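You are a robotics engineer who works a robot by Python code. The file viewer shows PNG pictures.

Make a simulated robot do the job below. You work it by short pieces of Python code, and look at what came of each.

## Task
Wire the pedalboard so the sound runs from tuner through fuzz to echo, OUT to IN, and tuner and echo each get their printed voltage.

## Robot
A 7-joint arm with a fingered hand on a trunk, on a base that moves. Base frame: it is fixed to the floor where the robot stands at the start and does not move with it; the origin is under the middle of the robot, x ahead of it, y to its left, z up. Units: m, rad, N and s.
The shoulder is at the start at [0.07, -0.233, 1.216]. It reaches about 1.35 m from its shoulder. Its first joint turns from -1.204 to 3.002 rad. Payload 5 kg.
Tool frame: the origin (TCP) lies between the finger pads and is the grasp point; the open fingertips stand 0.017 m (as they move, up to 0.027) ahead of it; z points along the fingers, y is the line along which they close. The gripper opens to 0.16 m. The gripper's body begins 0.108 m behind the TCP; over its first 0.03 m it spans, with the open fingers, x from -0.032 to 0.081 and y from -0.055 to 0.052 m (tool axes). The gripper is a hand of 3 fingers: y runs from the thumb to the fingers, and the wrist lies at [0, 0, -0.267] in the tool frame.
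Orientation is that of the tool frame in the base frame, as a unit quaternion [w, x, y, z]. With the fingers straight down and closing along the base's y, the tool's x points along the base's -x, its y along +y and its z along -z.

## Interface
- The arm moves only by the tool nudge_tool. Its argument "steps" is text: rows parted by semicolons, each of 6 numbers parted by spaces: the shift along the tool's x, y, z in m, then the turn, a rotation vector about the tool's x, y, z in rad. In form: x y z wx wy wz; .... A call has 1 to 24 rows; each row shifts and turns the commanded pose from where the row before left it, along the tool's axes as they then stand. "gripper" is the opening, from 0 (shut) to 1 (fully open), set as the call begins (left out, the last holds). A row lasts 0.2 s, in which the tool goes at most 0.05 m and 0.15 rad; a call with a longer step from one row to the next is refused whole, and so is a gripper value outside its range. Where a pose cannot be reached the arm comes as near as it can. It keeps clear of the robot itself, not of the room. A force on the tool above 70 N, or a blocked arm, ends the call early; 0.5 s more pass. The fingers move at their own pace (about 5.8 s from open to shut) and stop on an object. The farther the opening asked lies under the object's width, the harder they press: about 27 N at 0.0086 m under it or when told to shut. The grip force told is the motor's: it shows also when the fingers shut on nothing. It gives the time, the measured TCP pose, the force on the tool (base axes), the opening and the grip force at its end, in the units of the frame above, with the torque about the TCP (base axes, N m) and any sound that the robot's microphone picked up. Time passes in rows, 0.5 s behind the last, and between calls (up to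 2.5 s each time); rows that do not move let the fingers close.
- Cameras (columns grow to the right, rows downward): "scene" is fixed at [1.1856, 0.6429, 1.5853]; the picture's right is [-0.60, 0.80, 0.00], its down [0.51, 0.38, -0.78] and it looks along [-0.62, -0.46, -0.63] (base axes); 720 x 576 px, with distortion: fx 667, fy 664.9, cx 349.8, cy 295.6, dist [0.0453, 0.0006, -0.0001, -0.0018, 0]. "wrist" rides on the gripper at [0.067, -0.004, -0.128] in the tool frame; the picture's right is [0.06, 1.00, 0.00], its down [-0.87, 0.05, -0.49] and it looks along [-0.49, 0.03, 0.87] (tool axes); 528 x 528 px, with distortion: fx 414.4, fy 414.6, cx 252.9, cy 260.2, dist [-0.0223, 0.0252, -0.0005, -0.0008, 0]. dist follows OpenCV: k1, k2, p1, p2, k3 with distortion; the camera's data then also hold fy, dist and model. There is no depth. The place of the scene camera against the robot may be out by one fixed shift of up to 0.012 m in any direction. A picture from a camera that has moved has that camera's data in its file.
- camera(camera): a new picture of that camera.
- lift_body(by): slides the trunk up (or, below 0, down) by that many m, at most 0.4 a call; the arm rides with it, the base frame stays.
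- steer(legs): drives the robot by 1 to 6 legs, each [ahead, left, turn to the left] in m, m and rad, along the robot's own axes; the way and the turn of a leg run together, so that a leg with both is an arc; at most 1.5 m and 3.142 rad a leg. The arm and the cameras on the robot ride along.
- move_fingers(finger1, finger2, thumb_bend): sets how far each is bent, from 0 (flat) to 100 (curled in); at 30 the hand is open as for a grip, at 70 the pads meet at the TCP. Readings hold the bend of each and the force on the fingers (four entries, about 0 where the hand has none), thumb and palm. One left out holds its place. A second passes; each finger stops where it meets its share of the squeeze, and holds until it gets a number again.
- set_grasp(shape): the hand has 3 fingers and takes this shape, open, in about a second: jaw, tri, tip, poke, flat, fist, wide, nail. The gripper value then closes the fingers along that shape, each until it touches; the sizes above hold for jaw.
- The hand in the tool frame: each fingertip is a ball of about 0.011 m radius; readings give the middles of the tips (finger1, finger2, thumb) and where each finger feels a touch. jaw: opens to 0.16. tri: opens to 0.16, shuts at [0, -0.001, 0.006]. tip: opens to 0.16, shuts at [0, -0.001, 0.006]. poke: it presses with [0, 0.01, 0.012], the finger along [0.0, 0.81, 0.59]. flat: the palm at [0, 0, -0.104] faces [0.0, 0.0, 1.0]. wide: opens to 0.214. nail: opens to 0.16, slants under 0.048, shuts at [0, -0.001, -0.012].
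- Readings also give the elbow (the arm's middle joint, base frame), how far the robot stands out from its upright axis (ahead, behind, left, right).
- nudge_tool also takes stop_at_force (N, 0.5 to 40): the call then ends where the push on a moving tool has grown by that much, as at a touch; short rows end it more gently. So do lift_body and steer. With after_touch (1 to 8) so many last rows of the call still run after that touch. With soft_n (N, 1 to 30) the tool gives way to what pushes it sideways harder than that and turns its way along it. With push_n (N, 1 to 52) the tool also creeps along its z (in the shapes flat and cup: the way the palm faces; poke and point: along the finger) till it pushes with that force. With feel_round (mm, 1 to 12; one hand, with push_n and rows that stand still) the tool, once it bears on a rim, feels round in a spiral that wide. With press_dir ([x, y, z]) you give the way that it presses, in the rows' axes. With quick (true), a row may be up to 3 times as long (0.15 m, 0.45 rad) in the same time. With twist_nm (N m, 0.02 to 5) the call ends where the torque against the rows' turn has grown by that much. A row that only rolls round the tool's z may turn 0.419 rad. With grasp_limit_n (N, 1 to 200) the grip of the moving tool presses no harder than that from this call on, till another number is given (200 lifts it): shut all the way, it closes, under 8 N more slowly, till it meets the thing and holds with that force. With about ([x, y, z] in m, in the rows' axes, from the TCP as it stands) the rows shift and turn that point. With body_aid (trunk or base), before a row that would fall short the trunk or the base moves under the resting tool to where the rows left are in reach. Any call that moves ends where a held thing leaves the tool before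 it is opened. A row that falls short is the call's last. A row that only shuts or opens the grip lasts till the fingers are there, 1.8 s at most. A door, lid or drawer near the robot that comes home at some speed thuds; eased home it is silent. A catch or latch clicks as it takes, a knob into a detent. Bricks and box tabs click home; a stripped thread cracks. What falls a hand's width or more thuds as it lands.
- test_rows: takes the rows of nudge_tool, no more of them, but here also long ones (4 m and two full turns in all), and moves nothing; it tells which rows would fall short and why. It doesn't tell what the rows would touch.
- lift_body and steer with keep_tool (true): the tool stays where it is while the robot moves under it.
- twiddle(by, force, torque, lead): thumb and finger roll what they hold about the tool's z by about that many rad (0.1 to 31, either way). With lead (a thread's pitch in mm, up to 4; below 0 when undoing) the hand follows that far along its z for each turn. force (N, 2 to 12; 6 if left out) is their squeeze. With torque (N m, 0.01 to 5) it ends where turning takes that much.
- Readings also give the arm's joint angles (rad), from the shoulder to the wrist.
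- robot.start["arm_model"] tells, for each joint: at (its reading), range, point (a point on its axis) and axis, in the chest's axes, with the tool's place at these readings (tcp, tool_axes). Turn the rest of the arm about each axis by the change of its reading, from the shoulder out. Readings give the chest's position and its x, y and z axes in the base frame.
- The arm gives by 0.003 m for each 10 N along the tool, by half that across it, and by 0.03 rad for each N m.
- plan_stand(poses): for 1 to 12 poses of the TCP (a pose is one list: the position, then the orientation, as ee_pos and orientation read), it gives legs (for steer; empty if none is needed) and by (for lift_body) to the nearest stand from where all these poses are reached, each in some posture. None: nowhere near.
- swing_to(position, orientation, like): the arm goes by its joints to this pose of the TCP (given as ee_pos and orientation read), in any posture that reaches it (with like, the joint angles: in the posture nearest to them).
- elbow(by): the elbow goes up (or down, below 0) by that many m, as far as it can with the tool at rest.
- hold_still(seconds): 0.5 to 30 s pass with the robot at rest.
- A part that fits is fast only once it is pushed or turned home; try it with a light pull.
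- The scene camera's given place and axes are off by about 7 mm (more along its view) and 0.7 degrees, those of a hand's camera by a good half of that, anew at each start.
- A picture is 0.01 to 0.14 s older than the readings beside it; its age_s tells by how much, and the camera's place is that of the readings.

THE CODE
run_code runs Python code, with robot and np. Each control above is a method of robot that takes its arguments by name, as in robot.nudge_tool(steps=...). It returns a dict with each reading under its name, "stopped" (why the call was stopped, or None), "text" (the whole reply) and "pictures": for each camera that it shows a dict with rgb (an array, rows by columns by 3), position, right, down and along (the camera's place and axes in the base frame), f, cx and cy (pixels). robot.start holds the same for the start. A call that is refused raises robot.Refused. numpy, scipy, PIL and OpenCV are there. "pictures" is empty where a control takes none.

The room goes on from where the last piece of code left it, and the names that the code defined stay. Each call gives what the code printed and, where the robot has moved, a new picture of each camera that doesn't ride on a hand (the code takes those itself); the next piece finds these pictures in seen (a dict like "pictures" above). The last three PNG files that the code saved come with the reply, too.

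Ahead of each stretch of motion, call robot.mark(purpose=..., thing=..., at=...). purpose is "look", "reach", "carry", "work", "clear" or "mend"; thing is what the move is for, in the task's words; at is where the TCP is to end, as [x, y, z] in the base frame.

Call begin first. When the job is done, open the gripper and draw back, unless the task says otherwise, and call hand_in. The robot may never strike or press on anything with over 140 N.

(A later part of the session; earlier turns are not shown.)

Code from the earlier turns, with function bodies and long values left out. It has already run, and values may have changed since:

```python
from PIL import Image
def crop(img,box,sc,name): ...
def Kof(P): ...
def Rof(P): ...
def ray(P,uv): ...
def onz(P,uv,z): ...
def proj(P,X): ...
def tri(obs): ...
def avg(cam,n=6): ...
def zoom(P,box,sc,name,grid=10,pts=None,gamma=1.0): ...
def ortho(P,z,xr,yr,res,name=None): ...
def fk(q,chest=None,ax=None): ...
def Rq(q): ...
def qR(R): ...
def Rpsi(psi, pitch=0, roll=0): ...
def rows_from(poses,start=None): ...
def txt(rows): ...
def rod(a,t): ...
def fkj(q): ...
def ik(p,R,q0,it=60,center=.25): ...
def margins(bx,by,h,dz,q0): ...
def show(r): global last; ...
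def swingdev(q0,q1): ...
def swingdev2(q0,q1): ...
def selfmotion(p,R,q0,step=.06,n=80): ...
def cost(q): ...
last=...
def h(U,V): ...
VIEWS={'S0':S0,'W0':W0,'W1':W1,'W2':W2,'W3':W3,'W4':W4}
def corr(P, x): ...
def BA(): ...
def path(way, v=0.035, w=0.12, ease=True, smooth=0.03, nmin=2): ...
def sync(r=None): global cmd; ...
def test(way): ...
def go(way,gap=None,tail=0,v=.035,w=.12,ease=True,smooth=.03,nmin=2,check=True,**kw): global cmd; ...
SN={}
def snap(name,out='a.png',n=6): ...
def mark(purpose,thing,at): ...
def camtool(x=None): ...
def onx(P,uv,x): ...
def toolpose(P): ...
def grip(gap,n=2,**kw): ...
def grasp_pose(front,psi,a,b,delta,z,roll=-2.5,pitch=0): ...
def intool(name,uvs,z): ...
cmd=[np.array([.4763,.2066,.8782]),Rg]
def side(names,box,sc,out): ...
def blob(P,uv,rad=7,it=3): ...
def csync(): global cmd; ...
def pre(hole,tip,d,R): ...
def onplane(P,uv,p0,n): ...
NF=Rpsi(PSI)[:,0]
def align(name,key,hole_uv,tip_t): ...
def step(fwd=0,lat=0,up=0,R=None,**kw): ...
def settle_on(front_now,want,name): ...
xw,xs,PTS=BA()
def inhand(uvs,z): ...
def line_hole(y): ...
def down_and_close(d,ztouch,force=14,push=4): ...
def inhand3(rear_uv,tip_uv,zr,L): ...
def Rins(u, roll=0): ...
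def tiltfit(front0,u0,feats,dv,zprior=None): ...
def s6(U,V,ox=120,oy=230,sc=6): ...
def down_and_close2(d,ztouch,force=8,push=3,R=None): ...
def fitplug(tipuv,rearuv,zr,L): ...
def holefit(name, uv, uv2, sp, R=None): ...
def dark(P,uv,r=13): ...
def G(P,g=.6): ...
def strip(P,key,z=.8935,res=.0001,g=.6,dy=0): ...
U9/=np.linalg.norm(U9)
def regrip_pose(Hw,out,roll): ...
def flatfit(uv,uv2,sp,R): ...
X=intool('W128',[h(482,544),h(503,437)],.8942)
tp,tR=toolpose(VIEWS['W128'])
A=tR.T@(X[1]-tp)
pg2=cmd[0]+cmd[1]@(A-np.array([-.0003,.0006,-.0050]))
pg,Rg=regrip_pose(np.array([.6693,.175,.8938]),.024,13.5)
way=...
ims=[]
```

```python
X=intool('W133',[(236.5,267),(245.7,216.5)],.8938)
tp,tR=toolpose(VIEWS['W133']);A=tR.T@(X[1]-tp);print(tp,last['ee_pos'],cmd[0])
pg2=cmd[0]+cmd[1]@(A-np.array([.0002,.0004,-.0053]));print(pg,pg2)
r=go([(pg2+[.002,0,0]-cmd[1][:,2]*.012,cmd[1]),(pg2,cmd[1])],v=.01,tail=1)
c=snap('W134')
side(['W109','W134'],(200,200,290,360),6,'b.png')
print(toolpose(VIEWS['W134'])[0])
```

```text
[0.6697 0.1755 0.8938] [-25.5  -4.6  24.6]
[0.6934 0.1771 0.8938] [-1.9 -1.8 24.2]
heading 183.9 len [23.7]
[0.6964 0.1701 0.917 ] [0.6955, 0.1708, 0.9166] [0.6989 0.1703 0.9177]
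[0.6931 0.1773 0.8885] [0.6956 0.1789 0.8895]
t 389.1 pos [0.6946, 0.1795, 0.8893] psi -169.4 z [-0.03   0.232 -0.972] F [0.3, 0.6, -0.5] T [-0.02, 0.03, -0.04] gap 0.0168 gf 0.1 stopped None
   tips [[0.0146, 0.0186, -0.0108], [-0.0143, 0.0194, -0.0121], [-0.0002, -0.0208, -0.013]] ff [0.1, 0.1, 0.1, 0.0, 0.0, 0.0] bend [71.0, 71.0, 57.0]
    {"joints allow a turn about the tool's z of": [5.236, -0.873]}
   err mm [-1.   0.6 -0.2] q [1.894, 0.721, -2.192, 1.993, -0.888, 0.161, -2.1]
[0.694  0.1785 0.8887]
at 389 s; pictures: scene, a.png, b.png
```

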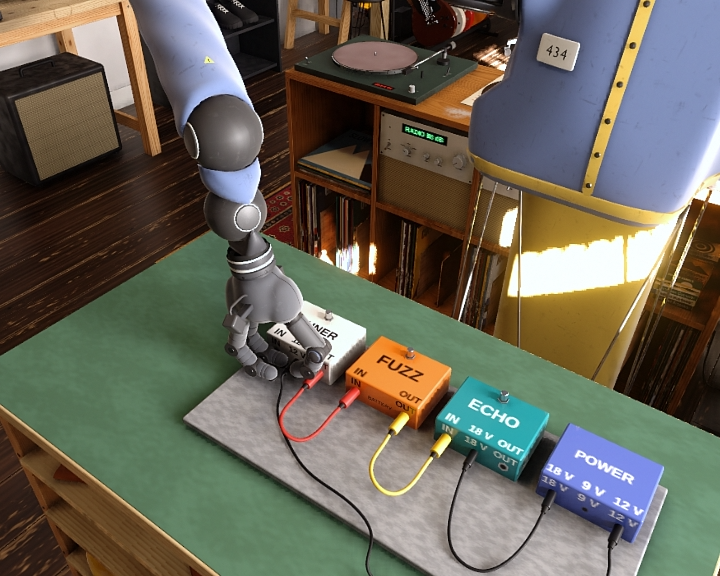

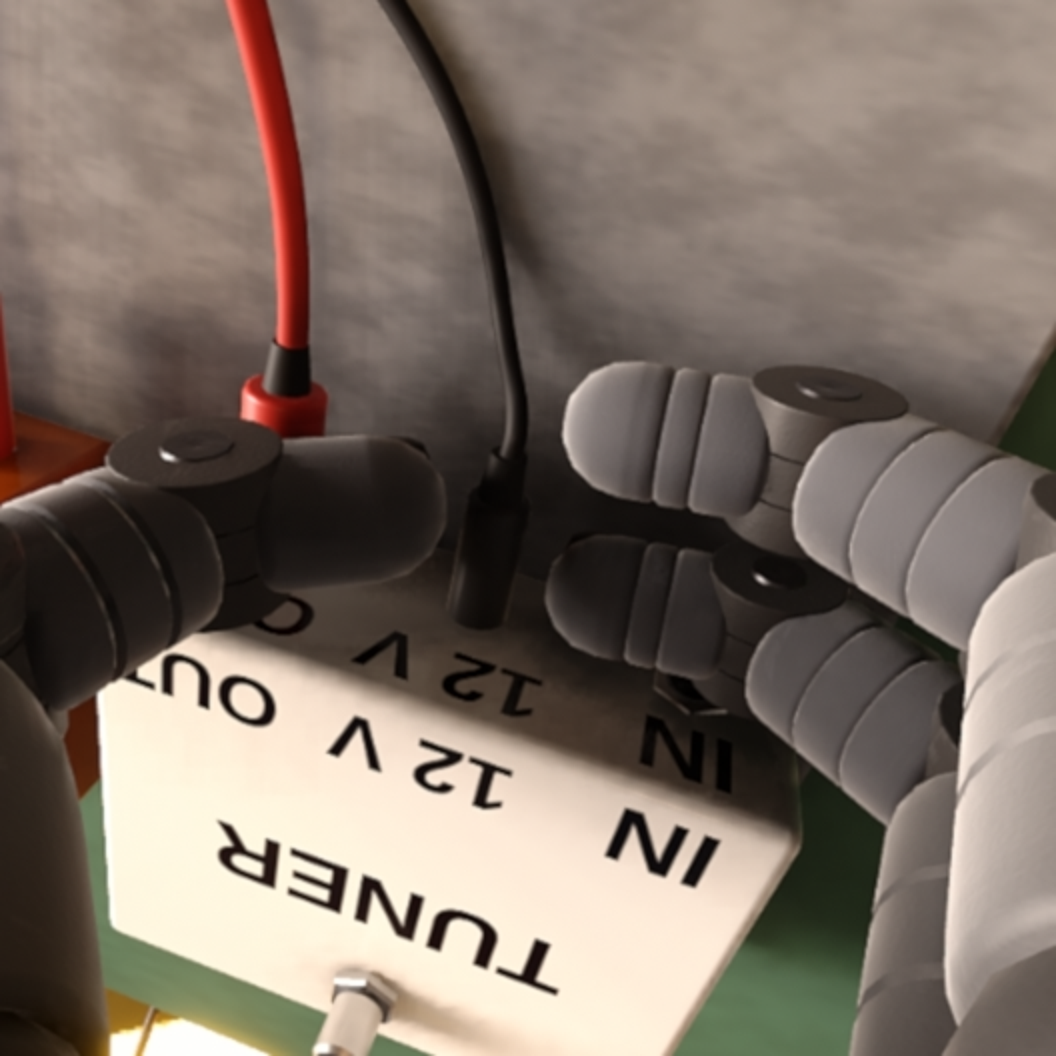

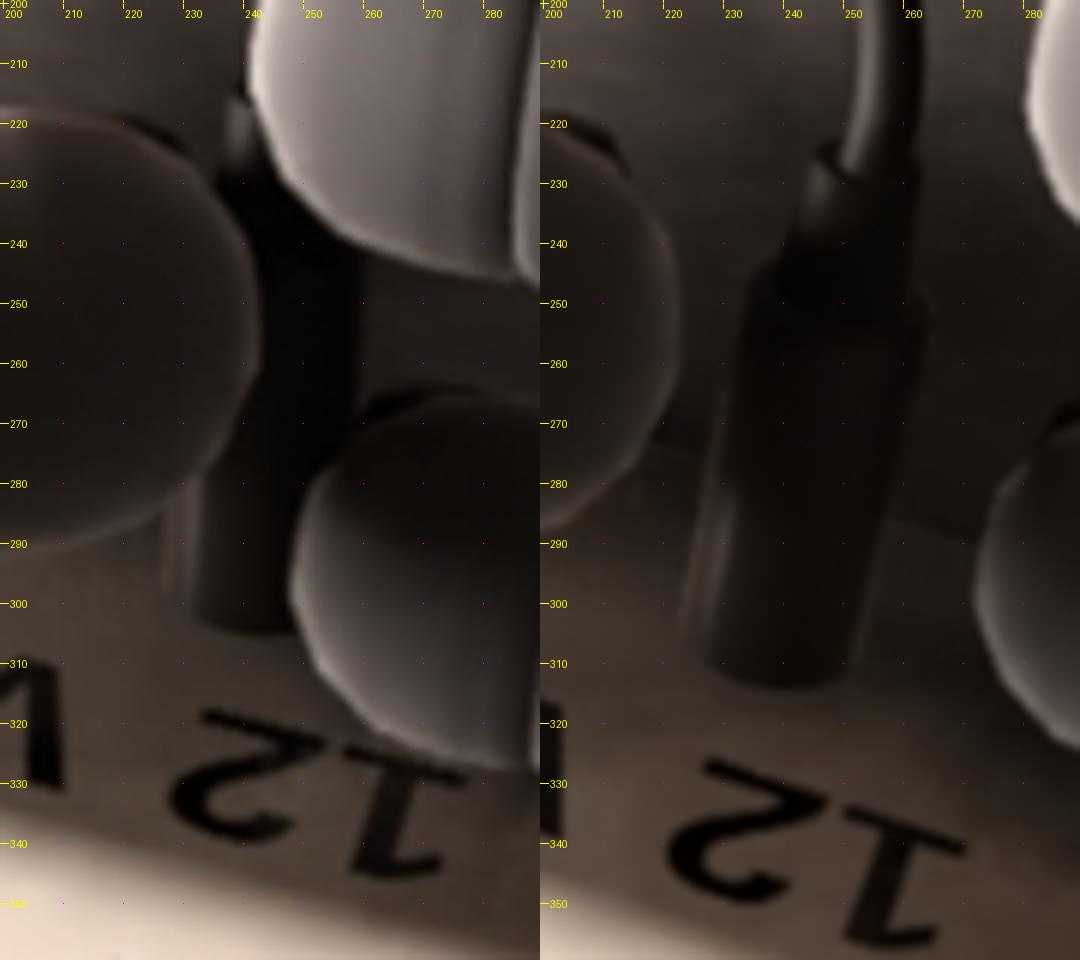

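```python
r=step(.0012,up=.0007,gap=0,grasp_limit_n=9,tail=4)
c=snap('W135',out=None)
mark('work','press power plug in tuner 12 V fully home',cmd[0]-NF*.0015)
r=step(.0064,stop_at_force=17,tail=1,v=.0012,grasp_limit_n=18)
c=snap('W136')
ims=[]
for n in ['W134','W135','W136']:
    zoom(VIEWS[n],(205,215,280,360),6,'t.jpg',10,gamma=.5);ims.append(np.array(Image.open('t.jpg')))
Image.fromarray(np.hstack(ims)).save('b.png')
```

```text
t 391.5 pos [0.6929, 0.1794, 0.8898] psi -169.4 z [-0.03   0.232 -0.972] F [0.7, 0.7, 0.1] T [-0.01, 0.03, -0.03] gap 0.0013 gf 5.1 stopped None
   tips [[0.0149, 0.0082, -0.0107], [-0.0146, 0.0113, -0.0119], [-0.0001, -0.0144, -0.0128]] ff [0.3, 1.4, 0.0, 0.0, 4.6, 0.0] bend [75.0, 74.0, 60.0]
    {'mean force': [1.57, 0.3, 0.05], 'touch': [None, [-0.0144, 0.0026, -0.0083], [-0.0017, -0.0074, -0.0077]], "joints allow a turn about the tool's z of": [5.236, -0.873]}
   err mm [-1.5  0.5 -0.4] q [1.894, 0.723, -2.192, 1.995, -0.888, 0.161, -2.098]
t 393.1 pos [0.69, 0.1782, 0.8901] psi -169.4 z [-0.03   0.232 -0.972] F [12.3, -0.4, 0.9] T [0.0, 0.1, 0.02] gap 0.0014 gf 4.9 stopped None
   tips [[0.0154, 0.0083, -0.0108], [-0.0146, 0.0113, -0.0119], [-0.0001, -0.0144, -0.0128]] ff [2.8, 5.3, 0.0, 0.0, 4.9, 0.0] bend [75.0, 74.0, 60.0]
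    {'touch': [[0.01, 0.0018, -0.0068], [-0.0183, 0.0055, -0.0102], [-0.0017, -0.0058, -0.0066]], "joints allow a turn about the tool's z of": [5.236, -0.873]}
   err mm [ 2.  -0.5 -0.1] q [1.895, 0.728, -2.19, 2.005, -0.89, 0.155, -2.093]
at 393 s; pictures: scene, a.png, b.png
```

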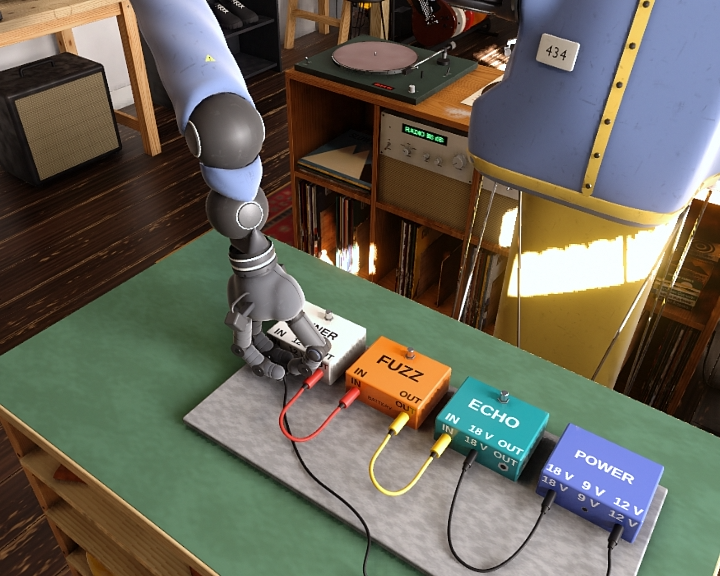

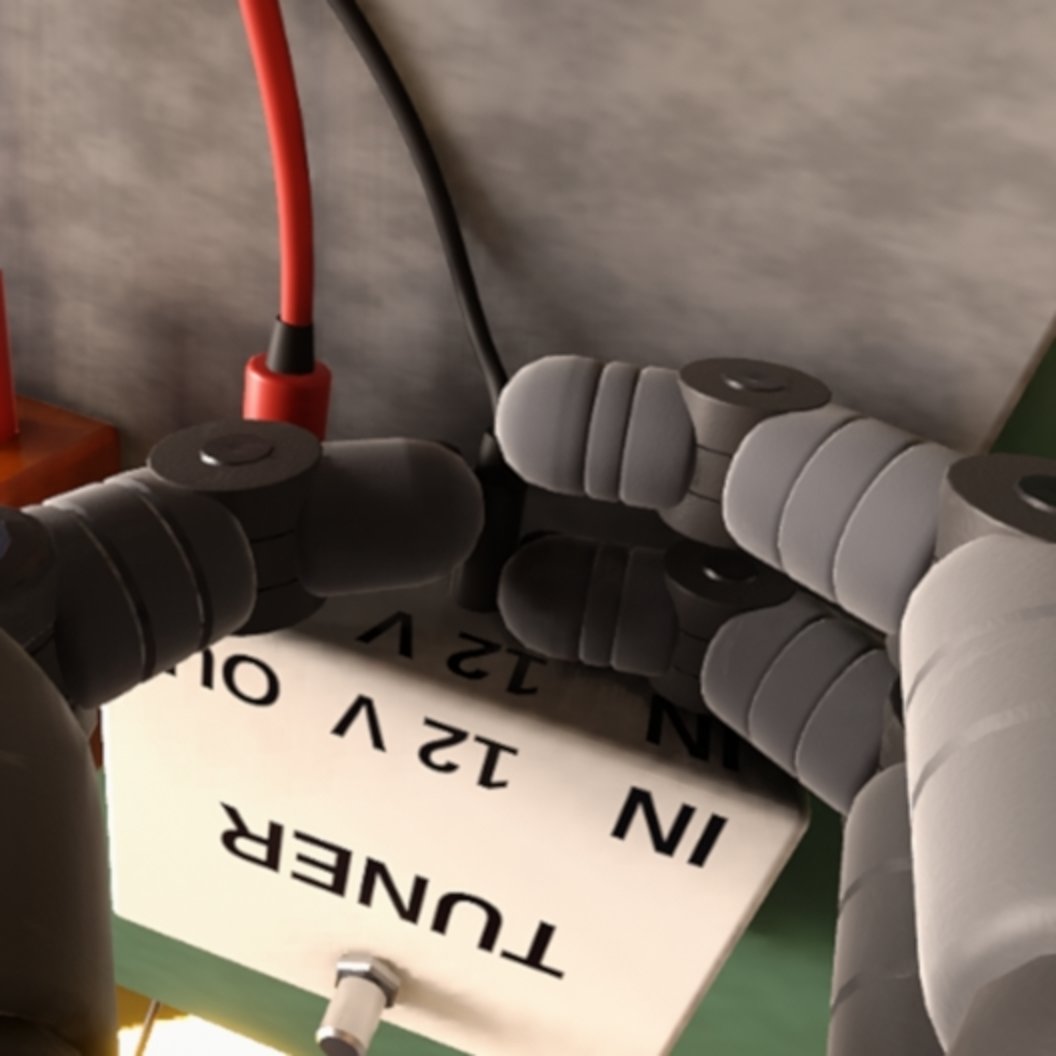

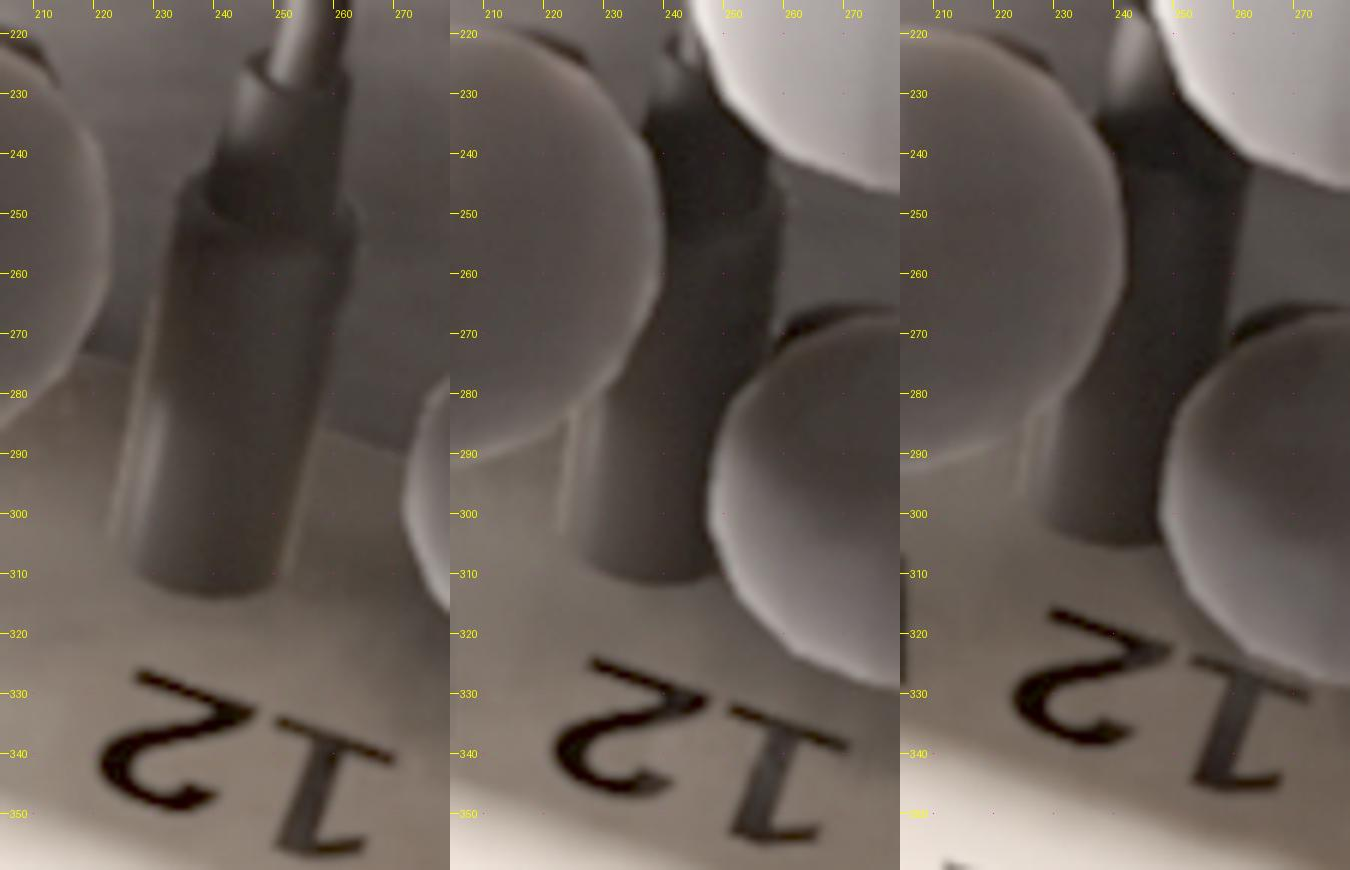

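```python
end=np.array([.71,.19,1.12])
mark('clear','power plug in tuner 12 V',end)
r=step(-.0036,nmin=2)
grip(.017,n=1,grasp_limit_n=8)
c=snap('W137',out=None)
p0=cmd[0]-cmd[1][:,2]*.05+[.008,0,0]
print(test([(p0,cmd[1]),(end,Rpsi(183,0,0))]))
go([(p0,cmd[1])],v=.017,ease=False,check=False)
go([(end,Rpsi(183,0,0))],gap=.16,v=.018,tail=3)
c=snap('W138',n=8)
ims=[]
for n in ['W134','W137']:
    zoom(VIEWS[n],(205,215,280,360),6,'t.jpg',10,gamma=.5);ims.append(np.array(Image.open('t.jpg')))
Image.fromarray(np.hstack(ims)).save('b.png')
rows=[np.hstack([strip(corr(SN[n],xs),k,g=.7) for k in ('p12','p18','eP','eIN','fOUT','fIN','tOUT','tP')]) for n in ('W122','W138')]
Image.fromarray(np.vstack(rows)).save('c.png')
```

```text
t 393.8 pos [0.6904, 0.1782, 0.8901] psi -169.3 z [-0.032  0.232 -0.972] F [4.8, -1.1, 0.4] T [0.01, 0.02, -0.02] gap 0.0013 gf 5.1 stopped None
   tips [[0.0154, 0.0083, -0.0108], [-0.0146, 0.0113, -0.0119], [-0.0001, -0.0144, -0.0128]] ff [1.7, 3.6, 0.0, 0.0, 4.7, 0.1] bend [75.0, 74.0, 60.0]
    {'touch': [[0.0102, 0.0018, -0.0056], [-0.0178, 0.0065, -0.0089], [-0.0017, -0.0061, -0.0072]], "joints allow a turn about the tool's z of": [5.236, -0.873]}
   err mm [-1.2 -0.6 -0.1] q [1.894, 0.726, -2.19, 2.002, -0.892, 0.159, -2.096]
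t 395.2 pos [0.6903, 0.1791, 0.8904] psi -169.4 z [-0.03   0.232 -0.972] F [0.1, -0.4, -0.6] T [-0.01, -0.02, 0.01] gap 0.0166 gf 0.1 stopped None
   tips [[0.0149, 0.0194, -0.0107], [-0.015, 0.0187, -0.0127], [-0.0002, -0.0212, -0.0131]] ff [0.0, 0.1, 0.0, 0.1, 0.1, 0.0] bend [71.0, 71.0, 56.0]
    {'mean force': [0.34, -0.44, -0.09], "joints allow a turn about the tool's z of": [5.236, -0.873]}
every row is in reach
t 396.4 pos [0.6988, 0.1663, 0.9393] psi -169.4 z [-0.03   0.232 -0.972] F [0.1, -0.7, -0.3] T [-0.02, 0.01, 0.03] gap 0.0166 gf 0.1 stopped None
   tips [[0.0149, 0.0194, -0.0107], [-0.015, 0.0187, -0.0127], [-0.0002, -0.0212, -0.0131]] ff [0.0, 0.0, 0.0, 0.1, 0.1, 0.1] bend [71.0, 71.0, 56.0]
    {"joints allow a turn about the tool's z of": [5.236, -0.873]}
   err mm [-2.1 -0.8  0.5] q [1.957, 0.752, -2.164, 2.005, -0.944, 0.225, -2.101]
t 399.6 pos [0.7084, 0.1887, 1.1181] psi -176.8 z [-0.002  0.008 -1.   ] F [0.1, -0.1, 0.7] T [-0.01, -0.02, -0.03] gap 0.1601 gf 0.0 stopped None
   tips [[0.0149, 0.0918, 0.0069], [-0.0156, 0.0896, 0.0071], [-0.0002, -0.0921, 0.0046]] ff [0.1, 0.1, 0.1, 0.0, 0.0, 0.1] bend [30.0, 30.0, 27.0]
    {'mean force': [0.12, -0.12, -0.04], "joints allow a turn about the tool's z of": [4.887, -1.222]}
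   err mm [-1.6 -1.3 -1.9] q [2.215, 0.586, -2.093, 1.988, -1.215, 0.419, -1.862]
at 400 s; pictures: scene, a.png, b.png, c.png
```

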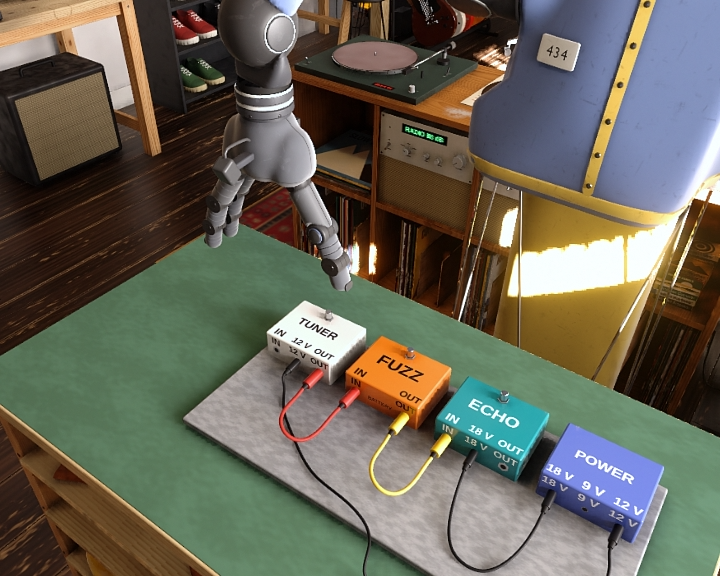

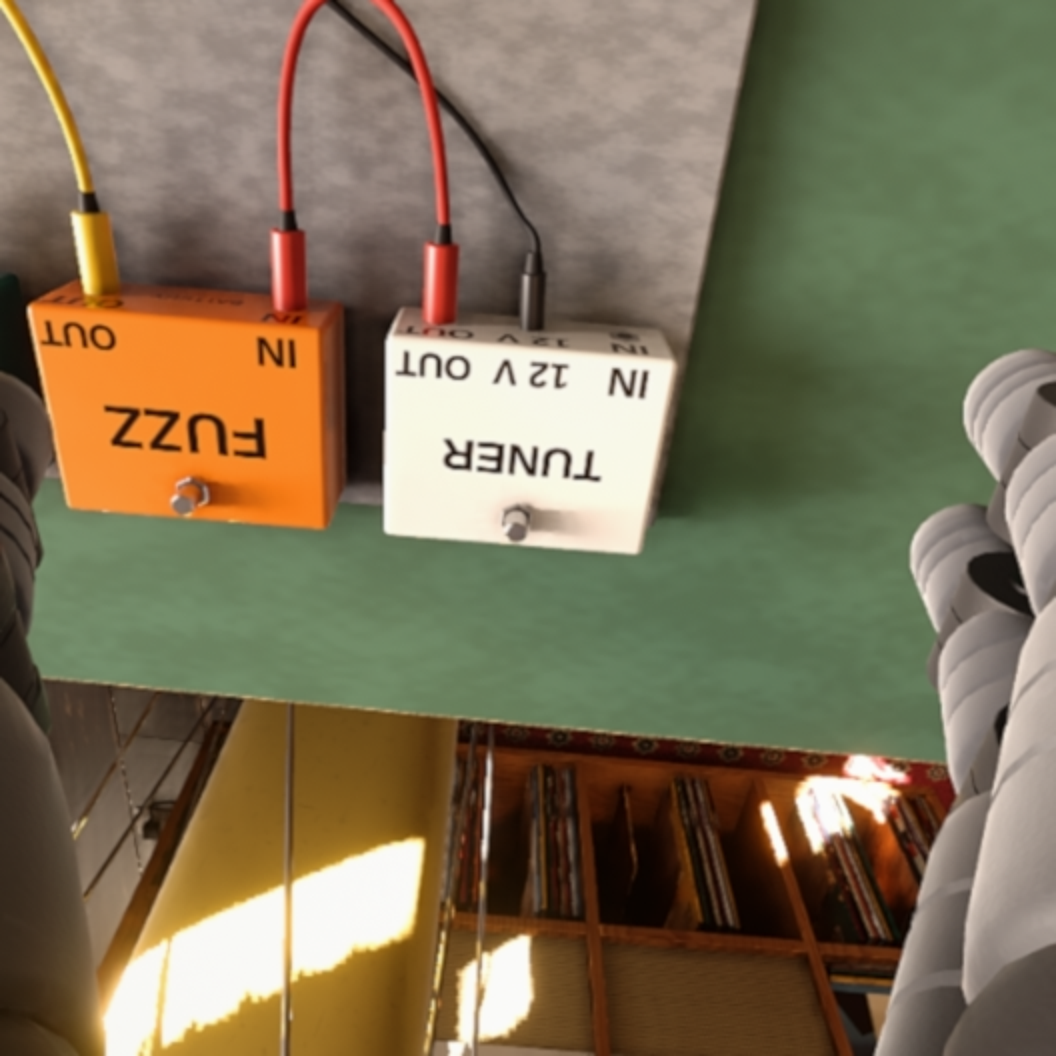

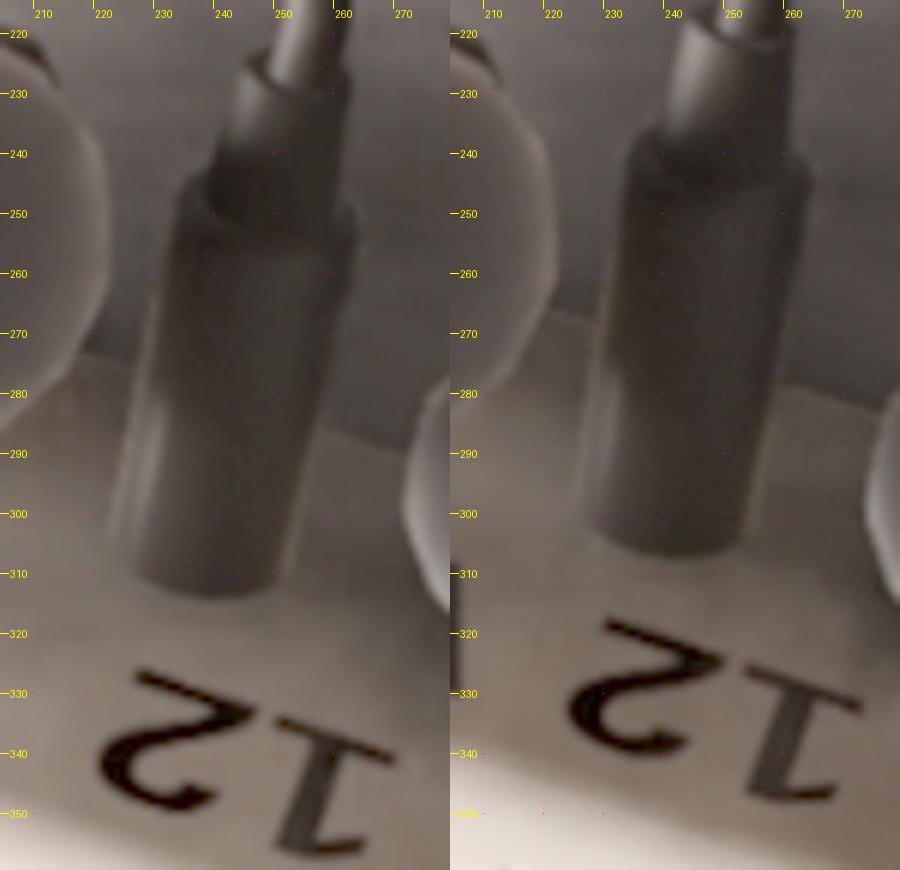

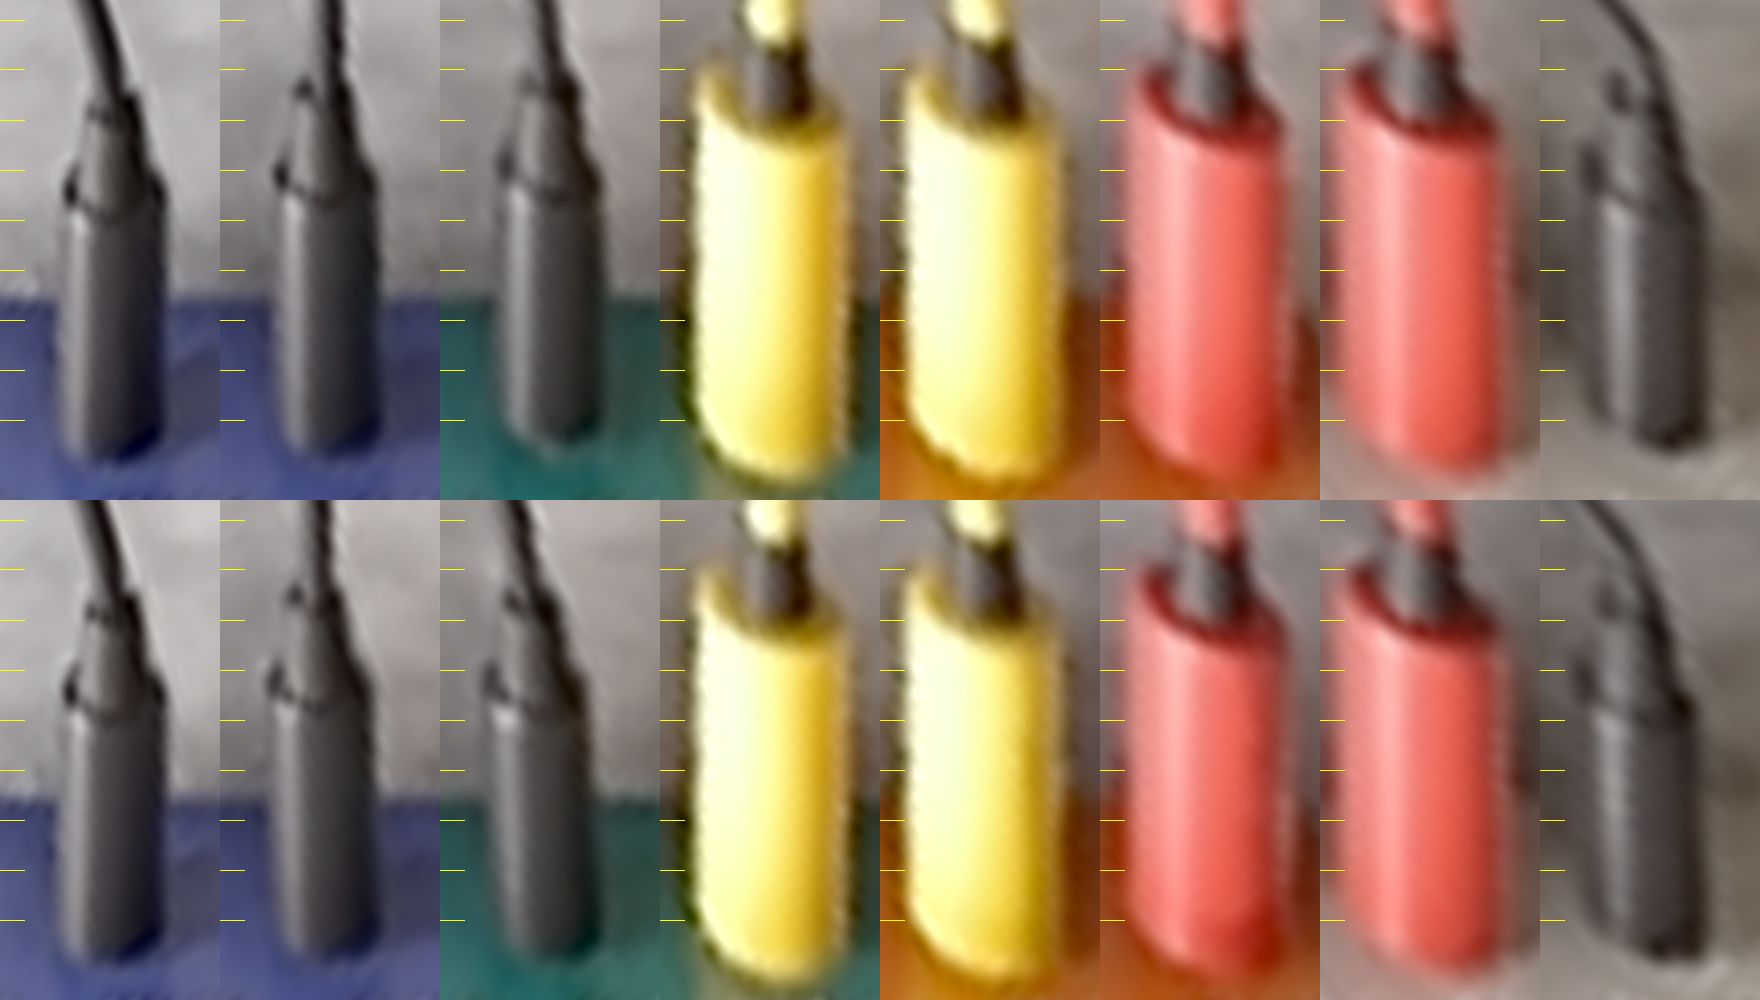

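Request:
hand_in()

```text
Handed in.
```

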